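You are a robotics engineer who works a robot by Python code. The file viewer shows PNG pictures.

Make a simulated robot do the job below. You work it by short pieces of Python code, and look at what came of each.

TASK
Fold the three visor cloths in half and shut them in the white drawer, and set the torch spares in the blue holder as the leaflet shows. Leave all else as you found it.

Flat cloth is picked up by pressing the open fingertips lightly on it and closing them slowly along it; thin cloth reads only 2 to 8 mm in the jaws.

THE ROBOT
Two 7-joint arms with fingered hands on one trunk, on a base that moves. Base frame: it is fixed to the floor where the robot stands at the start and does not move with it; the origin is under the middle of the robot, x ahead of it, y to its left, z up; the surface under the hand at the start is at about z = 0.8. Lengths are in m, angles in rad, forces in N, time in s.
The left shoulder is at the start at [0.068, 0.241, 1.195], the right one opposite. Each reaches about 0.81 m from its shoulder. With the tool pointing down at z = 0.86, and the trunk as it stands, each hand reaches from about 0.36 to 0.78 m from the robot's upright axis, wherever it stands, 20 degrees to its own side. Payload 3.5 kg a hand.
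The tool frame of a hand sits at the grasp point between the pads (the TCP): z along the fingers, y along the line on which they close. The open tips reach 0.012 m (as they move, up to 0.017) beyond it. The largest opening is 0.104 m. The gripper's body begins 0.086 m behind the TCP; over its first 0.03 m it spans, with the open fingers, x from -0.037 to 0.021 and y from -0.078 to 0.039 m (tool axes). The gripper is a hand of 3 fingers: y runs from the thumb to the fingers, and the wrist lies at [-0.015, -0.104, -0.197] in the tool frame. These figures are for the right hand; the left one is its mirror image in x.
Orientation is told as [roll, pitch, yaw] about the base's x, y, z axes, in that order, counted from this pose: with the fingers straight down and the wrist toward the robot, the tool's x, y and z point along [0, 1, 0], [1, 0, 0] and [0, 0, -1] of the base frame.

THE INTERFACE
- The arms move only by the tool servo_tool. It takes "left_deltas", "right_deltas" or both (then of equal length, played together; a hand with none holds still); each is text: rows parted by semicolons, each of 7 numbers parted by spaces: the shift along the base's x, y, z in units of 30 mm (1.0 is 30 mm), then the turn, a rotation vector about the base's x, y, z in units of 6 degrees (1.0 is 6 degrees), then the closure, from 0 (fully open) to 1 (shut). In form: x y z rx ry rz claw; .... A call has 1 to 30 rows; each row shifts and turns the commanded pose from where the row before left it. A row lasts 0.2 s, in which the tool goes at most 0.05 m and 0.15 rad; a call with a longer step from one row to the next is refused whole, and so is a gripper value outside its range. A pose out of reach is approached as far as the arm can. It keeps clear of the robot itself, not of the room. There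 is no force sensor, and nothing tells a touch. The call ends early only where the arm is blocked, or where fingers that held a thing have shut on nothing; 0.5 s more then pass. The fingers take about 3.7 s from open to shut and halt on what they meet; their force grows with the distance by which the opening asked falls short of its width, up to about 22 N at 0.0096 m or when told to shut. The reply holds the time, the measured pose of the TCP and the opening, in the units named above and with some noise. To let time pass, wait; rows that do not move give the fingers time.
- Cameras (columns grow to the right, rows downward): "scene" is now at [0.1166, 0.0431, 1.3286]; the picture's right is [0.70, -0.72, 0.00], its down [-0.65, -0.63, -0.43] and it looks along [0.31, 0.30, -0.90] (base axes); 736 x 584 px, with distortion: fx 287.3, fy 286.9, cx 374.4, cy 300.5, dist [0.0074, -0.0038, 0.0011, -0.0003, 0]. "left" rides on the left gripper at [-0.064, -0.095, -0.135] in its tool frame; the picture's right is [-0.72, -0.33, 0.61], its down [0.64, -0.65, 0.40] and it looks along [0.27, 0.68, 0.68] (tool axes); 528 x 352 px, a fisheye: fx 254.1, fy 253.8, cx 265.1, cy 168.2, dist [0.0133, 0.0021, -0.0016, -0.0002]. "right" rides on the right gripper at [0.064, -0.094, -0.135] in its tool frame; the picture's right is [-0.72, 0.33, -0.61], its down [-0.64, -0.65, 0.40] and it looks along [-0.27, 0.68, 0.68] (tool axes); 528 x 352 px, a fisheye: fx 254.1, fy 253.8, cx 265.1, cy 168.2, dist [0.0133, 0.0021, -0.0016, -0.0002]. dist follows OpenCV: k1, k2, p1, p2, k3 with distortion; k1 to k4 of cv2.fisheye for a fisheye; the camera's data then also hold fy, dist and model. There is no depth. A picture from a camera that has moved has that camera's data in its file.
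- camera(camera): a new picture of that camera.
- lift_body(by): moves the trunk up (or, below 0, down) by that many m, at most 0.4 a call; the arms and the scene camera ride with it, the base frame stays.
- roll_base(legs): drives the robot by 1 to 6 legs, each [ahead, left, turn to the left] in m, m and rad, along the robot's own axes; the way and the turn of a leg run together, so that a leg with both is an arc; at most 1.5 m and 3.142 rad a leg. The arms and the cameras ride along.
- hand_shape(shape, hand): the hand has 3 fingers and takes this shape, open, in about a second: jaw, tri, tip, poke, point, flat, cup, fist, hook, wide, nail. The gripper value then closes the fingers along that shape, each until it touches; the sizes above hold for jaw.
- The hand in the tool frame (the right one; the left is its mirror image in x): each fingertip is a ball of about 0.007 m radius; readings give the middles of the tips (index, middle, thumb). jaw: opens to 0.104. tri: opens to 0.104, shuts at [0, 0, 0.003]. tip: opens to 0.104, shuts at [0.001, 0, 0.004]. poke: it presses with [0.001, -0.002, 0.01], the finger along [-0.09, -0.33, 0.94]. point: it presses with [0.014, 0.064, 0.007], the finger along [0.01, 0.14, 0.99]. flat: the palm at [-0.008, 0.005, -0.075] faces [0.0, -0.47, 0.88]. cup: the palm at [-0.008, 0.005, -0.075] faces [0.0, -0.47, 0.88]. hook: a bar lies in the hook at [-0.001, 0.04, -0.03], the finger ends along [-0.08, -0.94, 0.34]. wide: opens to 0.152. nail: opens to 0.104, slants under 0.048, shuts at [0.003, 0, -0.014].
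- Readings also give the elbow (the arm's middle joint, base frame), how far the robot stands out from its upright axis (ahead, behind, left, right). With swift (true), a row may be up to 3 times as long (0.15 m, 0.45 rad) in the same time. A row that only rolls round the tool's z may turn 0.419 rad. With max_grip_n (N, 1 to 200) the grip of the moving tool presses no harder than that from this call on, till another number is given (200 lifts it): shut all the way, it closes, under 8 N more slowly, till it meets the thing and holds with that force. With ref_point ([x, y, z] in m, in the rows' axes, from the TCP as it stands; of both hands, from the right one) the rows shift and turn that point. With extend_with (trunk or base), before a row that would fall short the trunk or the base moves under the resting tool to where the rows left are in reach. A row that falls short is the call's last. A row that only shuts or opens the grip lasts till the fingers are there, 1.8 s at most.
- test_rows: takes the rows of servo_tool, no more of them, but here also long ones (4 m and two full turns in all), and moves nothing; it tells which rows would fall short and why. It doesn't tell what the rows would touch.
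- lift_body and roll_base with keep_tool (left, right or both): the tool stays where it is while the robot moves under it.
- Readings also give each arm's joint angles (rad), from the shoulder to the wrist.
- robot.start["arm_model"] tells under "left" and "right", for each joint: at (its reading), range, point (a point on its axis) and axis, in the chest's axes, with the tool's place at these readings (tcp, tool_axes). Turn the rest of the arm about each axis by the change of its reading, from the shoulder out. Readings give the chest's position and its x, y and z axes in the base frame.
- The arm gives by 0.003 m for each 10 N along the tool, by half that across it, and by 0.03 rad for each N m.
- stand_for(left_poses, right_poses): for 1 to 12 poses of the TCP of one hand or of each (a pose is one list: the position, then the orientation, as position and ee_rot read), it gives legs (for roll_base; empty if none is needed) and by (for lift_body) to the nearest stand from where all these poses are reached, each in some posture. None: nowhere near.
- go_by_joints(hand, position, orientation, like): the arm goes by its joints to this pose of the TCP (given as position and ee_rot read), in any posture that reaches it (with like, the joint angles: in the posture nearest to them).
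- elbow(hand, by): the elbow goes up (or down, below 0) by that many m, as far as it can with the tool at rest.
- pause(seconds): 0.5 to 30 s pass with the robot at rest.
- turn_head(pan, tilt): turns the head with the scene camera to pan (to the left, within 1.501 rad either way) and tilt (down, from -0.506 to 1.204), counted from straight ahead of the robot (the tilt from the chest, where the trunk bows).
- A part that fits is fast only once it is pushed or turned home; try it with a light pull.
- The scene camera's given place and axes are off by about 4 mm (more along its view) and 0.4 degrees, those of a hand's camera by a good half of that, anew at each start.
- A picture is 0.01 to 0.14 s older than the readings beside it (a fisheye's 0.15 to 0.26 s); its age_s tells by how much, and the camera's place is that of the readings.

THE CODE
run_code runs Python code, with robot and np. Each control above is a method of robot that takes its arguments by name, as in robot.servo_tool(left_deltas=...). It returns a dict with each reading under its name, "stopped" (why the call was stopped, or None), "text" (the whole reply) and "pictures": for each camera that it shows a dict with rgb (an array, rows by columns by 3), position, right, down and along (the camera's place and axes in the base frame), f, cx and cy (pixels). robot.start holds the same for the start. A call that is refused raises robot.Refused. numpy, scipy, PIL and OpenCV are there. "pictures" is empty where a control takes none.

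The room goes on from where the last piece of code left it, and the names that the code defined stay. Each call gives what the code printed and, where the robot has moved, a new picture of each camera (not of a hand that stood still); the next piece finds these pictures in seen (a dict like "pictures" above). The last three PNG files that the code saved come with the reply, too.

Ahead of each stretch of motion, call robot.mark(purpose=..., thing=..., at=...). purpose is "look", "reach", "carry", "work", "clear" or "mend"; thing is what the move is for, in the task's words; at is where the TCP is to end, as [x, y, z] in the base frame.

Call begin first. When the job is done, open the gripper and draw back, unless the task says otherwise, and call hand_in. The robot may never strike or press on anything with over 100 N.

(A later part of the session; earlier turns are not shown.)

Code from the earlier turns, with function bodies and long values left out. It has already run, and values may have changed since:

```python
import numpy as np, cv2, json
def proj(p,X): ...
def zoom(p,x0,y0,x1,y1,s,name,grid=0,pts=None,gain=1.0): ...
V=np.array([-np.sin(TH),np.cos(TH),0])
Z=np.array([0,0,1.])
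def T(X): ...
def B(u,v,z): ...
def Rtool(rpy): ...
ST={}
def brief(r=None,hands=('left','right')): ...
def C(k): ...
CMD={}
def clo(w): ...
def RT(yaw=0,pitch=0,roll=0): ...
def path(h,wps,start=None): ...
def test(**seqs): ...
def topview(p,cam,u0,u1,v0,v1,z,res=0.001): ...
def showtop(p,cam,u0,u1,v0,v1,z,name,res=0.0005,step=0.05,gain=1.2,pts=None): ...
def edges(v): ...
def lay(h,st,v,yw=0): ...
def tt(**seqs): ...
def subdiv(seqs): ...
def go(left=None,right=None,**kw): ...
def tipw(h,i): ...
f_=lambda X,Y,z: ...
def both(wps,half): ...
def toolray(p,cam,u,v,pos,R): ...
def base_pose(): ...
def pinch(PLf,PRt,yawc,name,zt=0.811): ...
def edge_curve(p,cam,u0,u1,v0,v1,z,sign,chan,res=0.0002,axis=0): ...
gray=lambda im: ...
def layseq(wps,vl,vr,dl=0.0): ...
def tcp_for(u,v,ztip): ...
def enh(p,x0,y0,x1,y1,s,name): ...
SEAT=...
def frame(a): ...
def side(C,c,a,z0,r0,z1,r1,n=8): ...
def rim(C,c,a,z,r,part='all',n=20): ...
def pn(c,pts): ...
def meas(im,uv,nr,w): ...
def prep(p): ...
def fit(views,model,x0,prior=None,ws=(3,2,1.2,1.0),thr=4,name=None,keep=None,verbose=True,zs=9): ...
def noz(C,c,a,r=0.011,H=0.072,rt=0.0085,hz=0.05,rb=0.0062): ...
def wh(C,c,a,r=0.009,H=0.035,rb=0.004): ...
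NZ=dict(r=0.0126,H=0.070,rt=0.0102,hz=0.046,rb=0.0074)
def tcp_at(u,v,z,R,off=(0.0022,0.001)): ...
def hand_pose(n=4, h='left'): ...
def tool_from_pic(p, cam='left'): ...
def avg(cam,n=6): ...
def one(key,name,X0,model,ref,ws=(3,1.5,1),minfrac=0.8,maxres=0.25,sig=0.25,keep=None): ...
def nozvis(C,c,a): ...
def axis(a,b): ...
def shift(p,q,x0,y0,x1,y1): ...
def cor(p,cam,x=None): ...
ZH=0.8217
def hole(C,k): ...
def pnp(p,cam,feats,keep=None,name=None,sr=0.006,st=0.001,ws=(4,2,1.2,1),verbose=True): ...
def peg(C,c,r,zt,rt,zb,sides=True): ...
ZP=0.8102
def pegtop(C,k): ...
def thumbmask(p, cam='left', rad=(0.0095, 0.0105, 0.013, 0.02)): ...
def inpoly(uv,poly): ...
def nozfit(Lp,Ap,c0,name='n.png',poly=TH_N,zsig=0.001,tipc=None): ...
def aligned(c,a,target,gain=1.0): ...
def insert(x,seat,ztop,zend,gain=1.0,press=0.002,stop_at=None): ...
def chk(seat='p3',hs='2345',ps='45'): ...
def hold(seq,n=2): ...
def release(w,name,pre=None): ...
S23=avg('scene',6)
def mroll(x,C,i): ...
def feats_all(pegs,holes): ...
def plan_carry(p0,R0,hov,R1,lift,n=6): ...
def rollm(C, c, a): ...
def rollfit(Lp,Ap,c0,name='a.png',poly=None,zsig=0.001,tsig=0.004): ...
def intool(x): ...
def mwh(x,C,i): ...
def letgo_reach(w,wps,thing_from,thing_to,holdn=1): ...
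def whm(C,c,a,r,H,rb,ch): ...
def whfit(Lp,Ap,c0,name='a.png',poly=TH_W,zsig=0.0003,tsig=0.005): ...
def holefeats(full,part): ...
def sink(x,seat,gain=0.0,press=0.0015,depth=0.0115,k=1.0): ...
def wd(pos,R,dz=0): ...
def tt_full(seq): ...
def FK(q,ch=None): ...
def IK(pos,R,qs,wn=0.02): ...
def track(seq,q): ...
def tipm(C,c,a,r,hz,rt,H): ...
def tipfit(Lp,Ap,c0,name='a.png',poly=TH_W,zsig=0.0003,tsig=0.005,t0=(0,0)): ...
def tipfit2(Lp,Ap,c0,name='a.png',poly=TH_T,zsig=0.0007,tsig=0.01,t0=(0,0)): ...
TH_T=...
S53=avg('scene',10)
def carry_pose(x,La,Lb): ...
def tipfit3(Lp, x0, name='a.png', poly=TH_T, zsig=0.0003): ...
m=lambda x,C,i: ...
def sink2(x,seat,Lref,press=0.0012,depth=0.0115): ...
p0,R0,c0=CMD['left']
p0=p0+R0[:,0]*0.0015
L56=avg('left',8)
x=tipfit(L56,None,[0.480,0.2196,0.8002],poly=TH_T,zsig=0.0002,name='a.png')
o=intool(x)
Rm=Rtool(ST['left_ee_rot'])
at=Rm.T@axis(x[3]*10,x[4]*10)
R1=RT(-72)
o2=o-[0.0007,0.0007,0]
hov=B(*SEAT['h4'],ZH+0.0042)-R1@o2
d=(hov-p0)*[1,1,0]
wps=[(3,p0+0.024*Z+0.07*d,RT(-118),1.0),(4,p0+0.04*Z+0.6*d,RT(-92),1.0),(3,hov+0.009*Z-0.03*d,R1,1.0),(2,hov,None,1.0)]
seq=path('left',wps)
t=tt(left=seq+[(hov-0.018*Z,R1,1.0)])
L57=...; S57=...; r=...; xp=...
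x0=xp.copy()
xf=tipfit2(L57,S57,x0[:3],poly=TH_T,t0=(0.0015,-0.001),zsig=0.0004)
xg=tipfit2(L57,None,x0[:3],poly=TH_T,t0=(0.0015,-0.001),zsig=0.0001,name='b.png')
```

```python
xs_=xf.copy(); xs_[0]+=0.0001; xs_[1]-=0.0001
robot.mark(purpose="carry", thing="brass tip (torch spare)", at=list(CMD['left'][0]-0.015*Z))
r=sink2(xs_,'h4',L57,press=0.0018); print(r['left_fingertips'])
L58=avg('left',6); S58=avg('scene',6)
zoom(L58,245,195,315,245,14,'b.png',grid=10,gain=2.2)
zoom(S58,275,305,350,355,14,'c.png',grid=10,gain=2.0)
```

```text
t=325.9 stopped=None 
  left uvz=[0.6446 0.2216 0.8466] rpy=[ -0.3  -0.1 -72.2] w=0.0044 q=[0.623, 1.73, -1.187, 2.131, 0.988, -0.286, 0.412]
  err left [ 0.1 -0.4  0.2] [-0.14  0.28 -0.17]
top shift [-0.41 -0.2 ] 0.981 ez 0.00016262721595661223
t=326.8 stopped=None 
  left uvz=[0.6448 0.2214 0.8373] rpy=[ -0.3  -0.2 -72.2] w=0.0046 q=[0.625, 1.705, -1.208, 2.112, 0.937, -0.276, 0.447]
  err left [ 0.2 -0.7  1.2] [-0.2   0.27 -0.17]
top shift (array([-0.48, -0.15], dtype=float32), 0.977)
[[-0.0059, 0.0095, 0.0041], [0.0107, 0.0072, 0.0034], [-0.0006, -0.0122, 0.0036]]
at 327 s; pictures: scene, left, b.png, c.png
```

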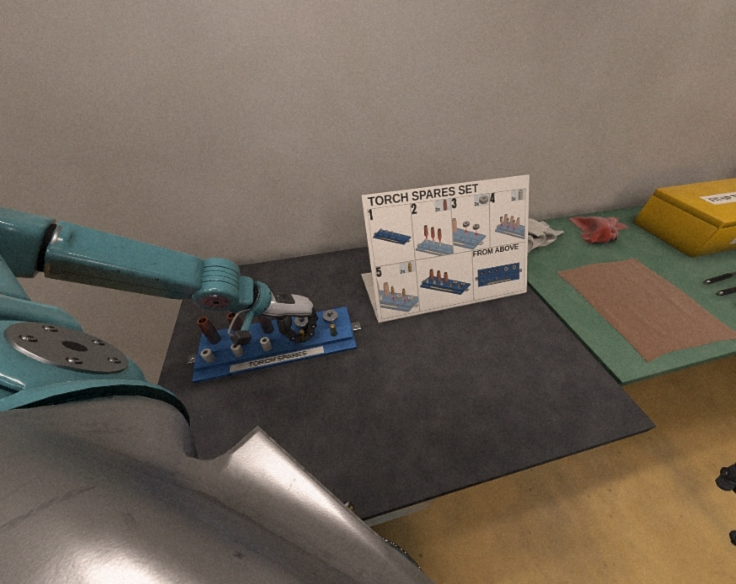

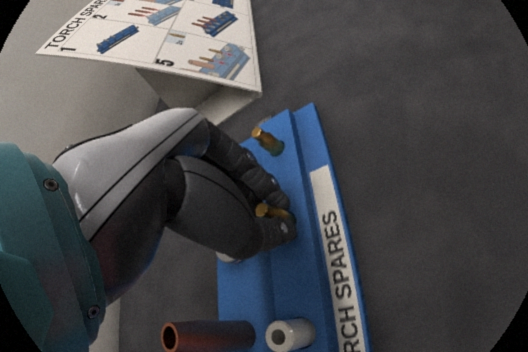

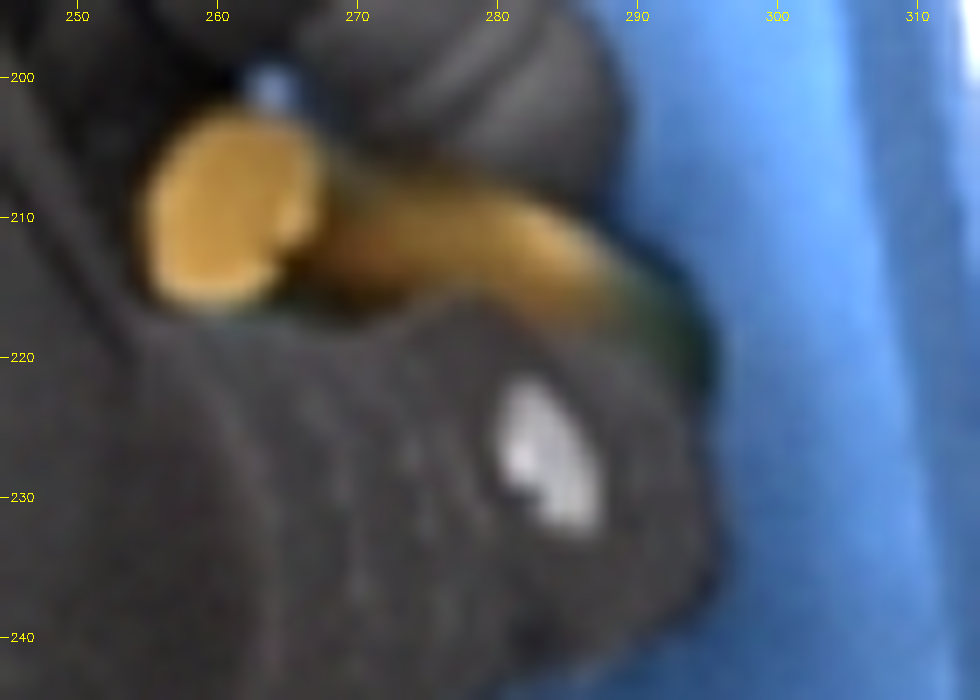

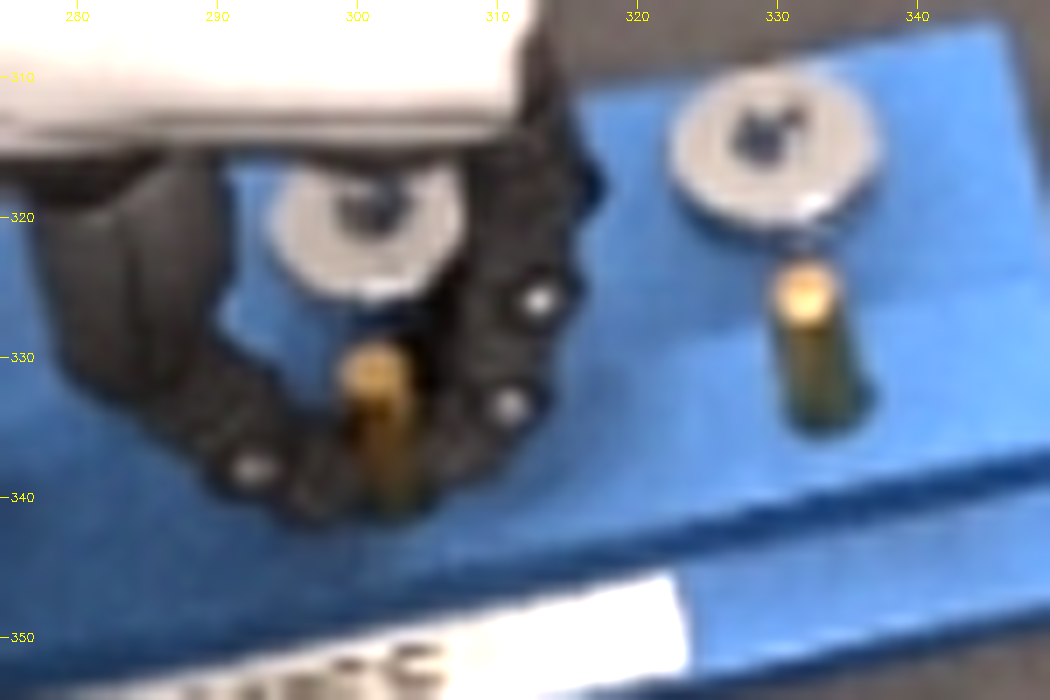

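```python
p,R,c=CMD['left']; w=clo(0.030)
for end,yaw in((B(0.66,0.42,0.97),-60),(B(0.68,0.40,0.96),-55),(B(0.66,0.42,0.97),-70)):
    wps=[(3,p+0.036*Z,None,w),(3,p+0.085*Z+0.03*V,None,clo(0.045)),(8,end,RT(yaw),0.15)]
    s2=path('left',wps,start=(p,R,w)); s2=s2+[(s2[-1][0],s2[-1][1],0.0)]; t=tt(left=s2); print(t)
    if 'every' in t: break
if 'every' in t:
    robot.mark(purpose="clear", thing="brass tip (torch spare)", at=list(end))
    r=go(left=[(p,R,w)],quiet=True); print(r['left_width'],r['stopped'])
    r=go(left=hold(s2,1))
    L59=avg('left',8); S59=avg('scene',10)
    zoom(S59,180,280,370,390,6,'a.png',grid=10,gain=1.5)
    zoom(L59,0,0,528,352,2.4,'b.png',grid=50,gain=1.3)
    zoom(S59,355,170,535,325,6.5,'c.png',gain=1.0)
```

```text
every row is in reach
0.0267 None
t=332.1 stopped=None 
  left uvz=[0.6603 0.4197 0.9705] rpy=[  0.1   0.  -59.9] w=0.1014 q=[1.232, 2.4, -1.578, 2.105, 2.25, -0.597, -0.867]
  err left [ 0.3 -0.3  0.5] [ 0.03 -0.11  0.09]
at 332 s; pictures: scene, left, a.png, b.png, c.png
```

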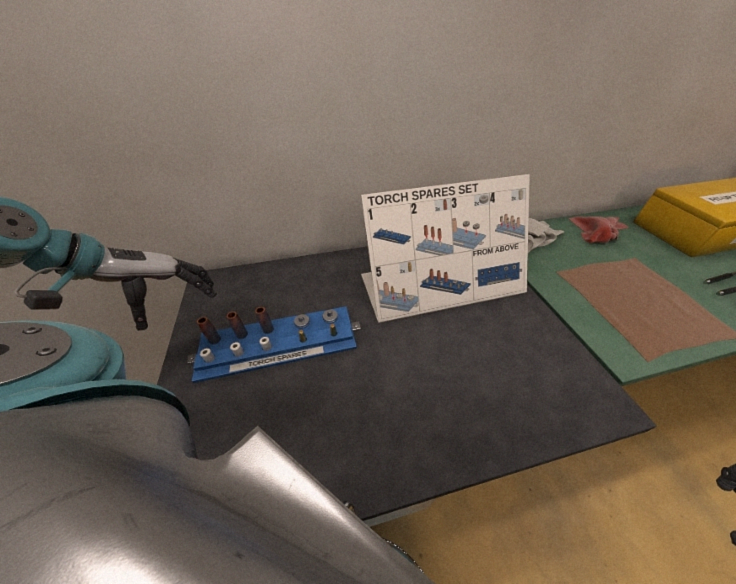

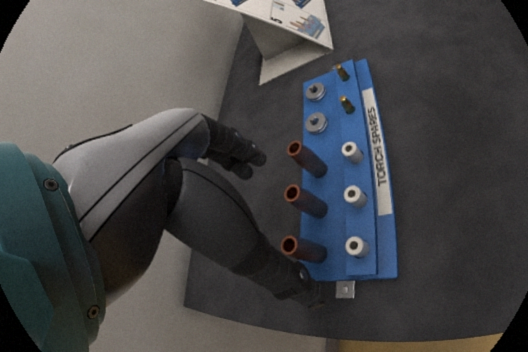

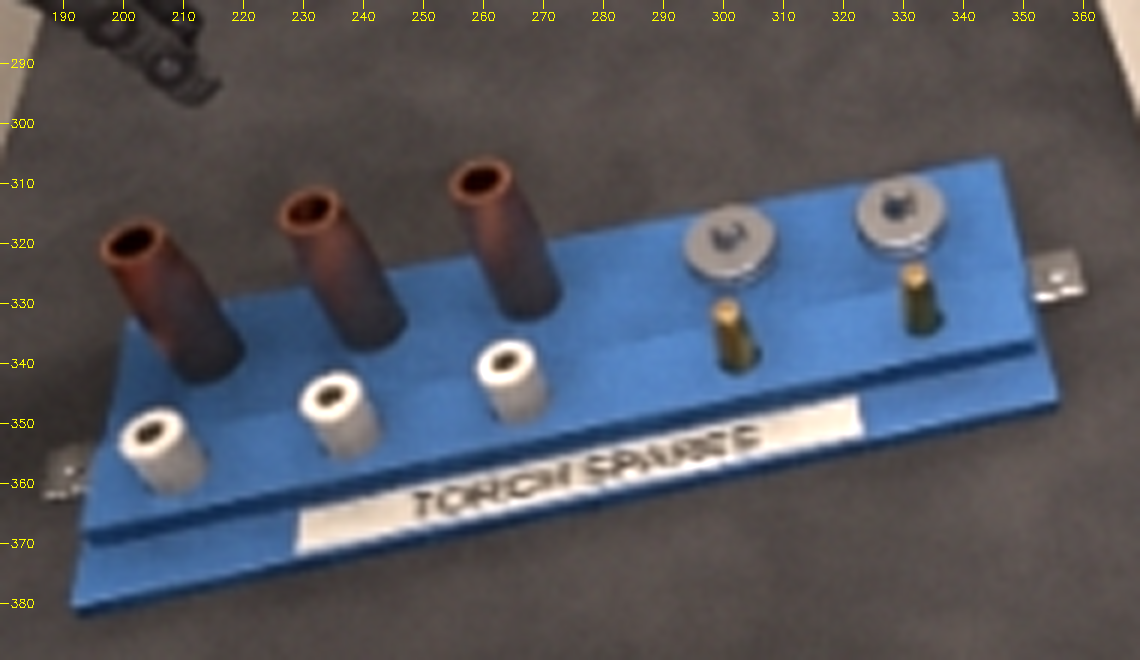

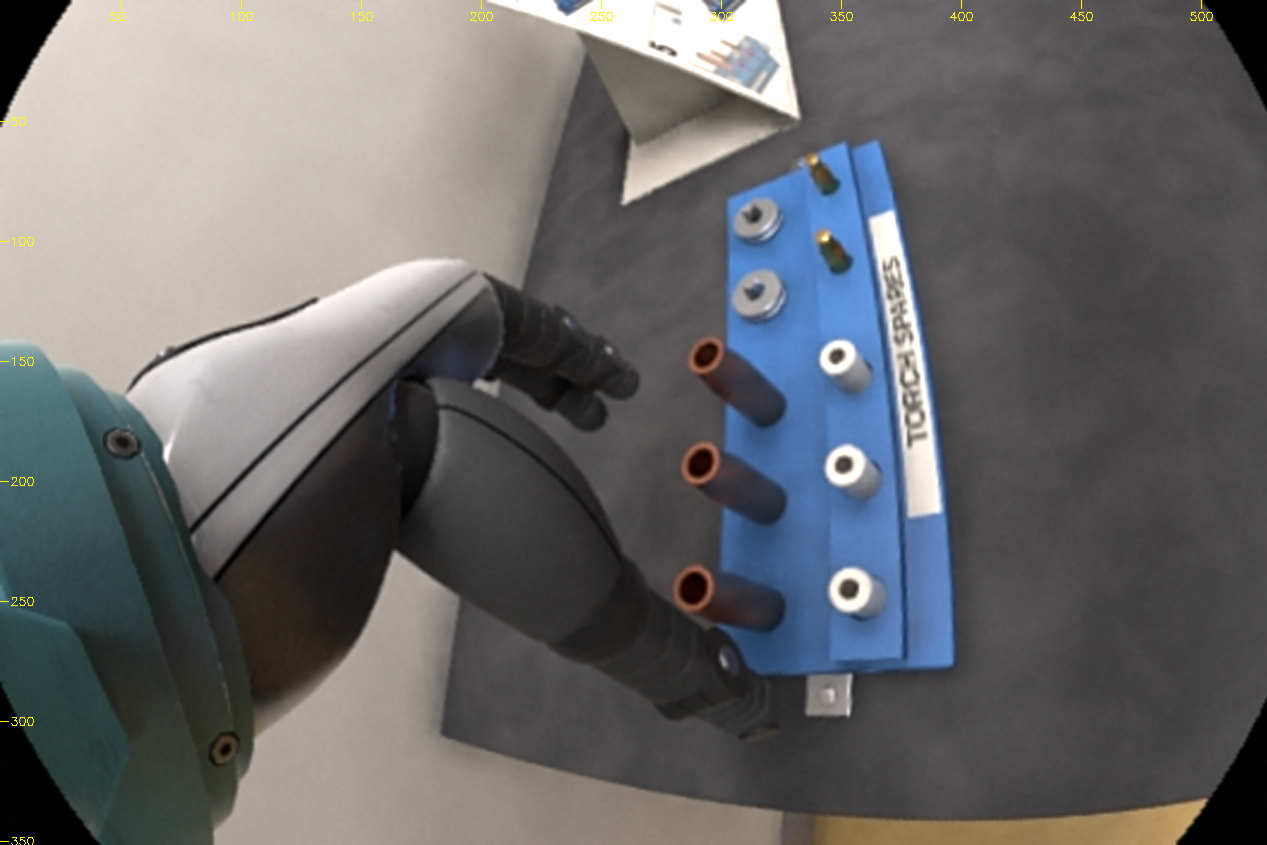

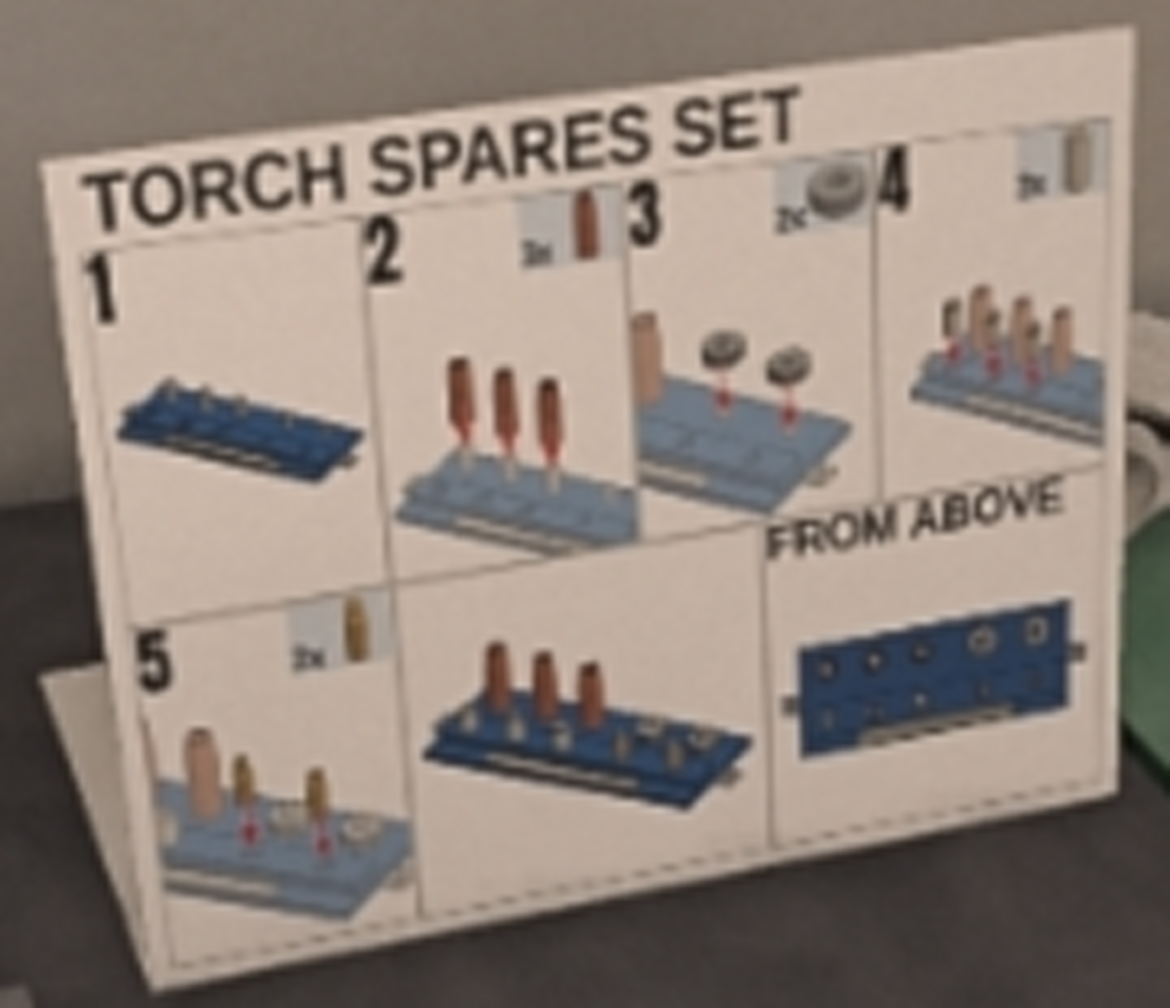

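```python
spec={'p1':(ZP+0.070,NZ['rb']),'p2':(ZP+0.070,NZ['rb']),'p3':(ZP+0.070,NZ['rb']),'p4':(ZP+0.012,0.0176),'p5':(ZP+0.012,0.0176),'h1':(ZP+0.0355,0.0046),'h2':(ZP+0.0355,0.0046),'h3':(ZP+0.0355,0.0046),'h4':(ZP+0.0417,0.0049),'h5':(ZP+0.0417,0.0049)}
for k,(z,rr) in spec.items():
    x=fit([(L59,'left'),(S59,'scene')],lambda x,C,i:rim(C,B(*x),Z,0,rr,'far' if k in('p4','p5') else 'all',20),[*SEAT[k],z],verbose=False,ws=(2,1.2,1),prior=lambda x:(x[:2]-SEAT[k])/0.001)
    print(k,'top off seat (mm)',((x-[*SEAT[k],z])*1000).round(1))
Rr=avg('right',4); zoom(Rr,0,0,528,352,2.0,'a.png',gain=1.3)
brief()
```

```text
p1 top off seat (mm) [0.6 0.2 0.6]
p2 top off seat (mm) [0.6 0.2 0.5]
p3 top off seat (mm) [0.4 0.1 0.4]
p4 top off seat (mm) [ 0.9 -0.2  0.9]
p5 top off seat (mm) [0.5 0.2 0. ]
h1 top off seat (mm) [ 0.4 -0.9  0.7]
h2 top off seat (mm) [ 1.4 -0.4  0.3]
h3 top off seat (mm) [ 0.9 -0.3  0.6]
h4 top off seat (mm) [ 0.4 -0.5 -0.9]
h5 top off seat (mm) [ 1.5  0.3 -2.8]
t=332.1 stopped=None 
  left uvz=[0.6603 0.4197 0.9705] rpy=[  0.1   0.  -59.9] w=0.1014 q=[1.232, 2.4, -1.578, 2.105, 2.25, -0.597, -0.867]
  right uvz=[ 0.1719 -0.2533  0.9498] rpy=[  0.1  -8.1 -41.4] w=0.0384 q=[1.274, 1.396, -1.407, 2.487, 0.606, -1.063, 1.169]
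at 332 s; pictures: a.png
```

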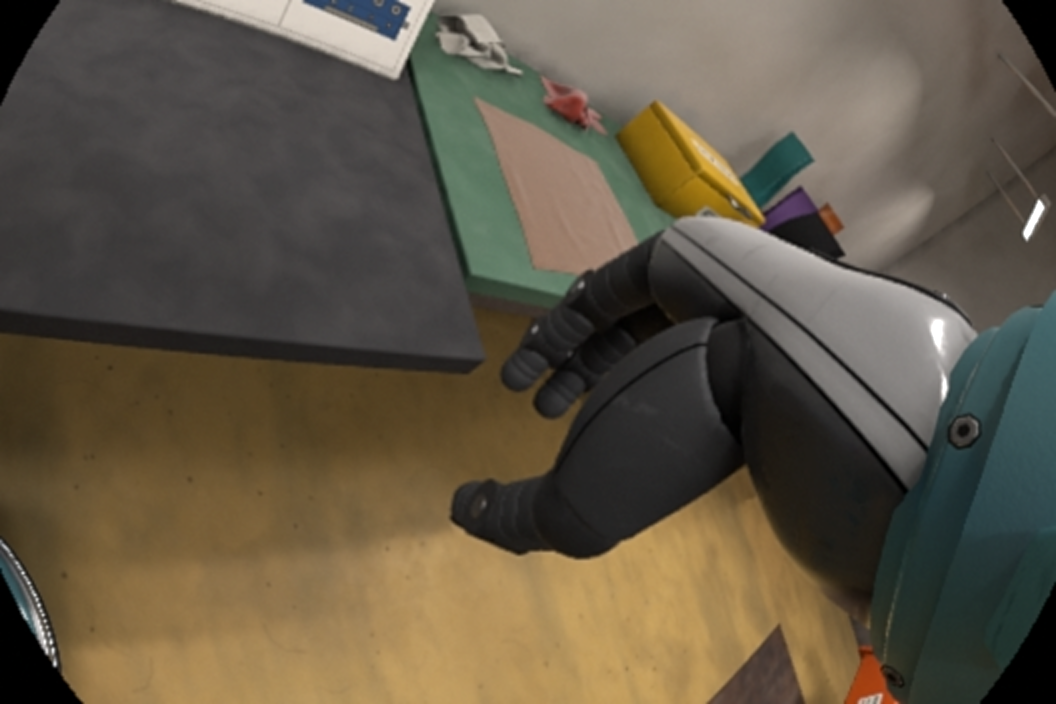

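```python
print('drawer',shift(S23,S59,345,490,450,540),'leaflet',shift(S23,S59,365,180,530,320),'bench',shift(S23,S59,545,180,700,370))
a=np.concatenate([S23['rgb'][470:560,310:470],S59['rgb'][470:560,310:470]],0)
zoom(a,0,0,160,180,5.5,'a.png',gain=1.6)
```

```text
drawer (array([-0.  ,  0.03], dtype=float32), 0.999) leaflet (array([-0.01, -0.05], dtype=float32), 1.0) bench (array([ 0.02, -0.06], dtype=float32), 0.999)
at 332 s; pictures: a.png
```

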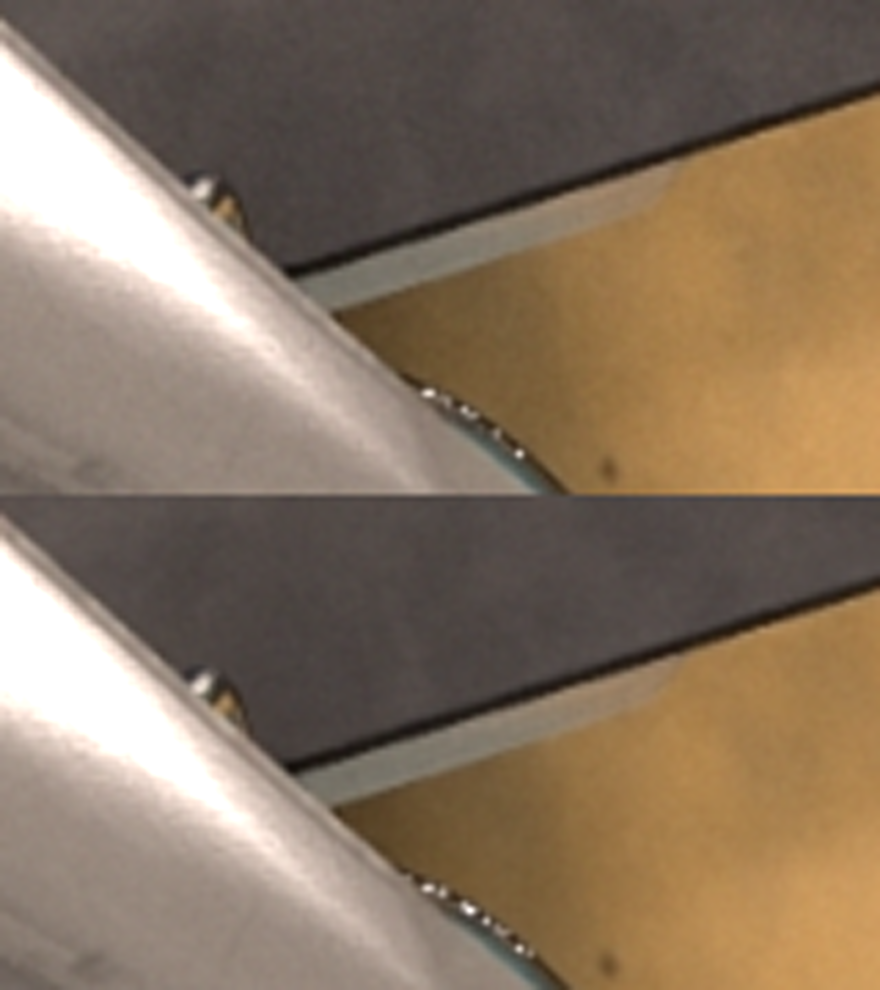

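Request:
hand_in()

```text
Handed in.
```

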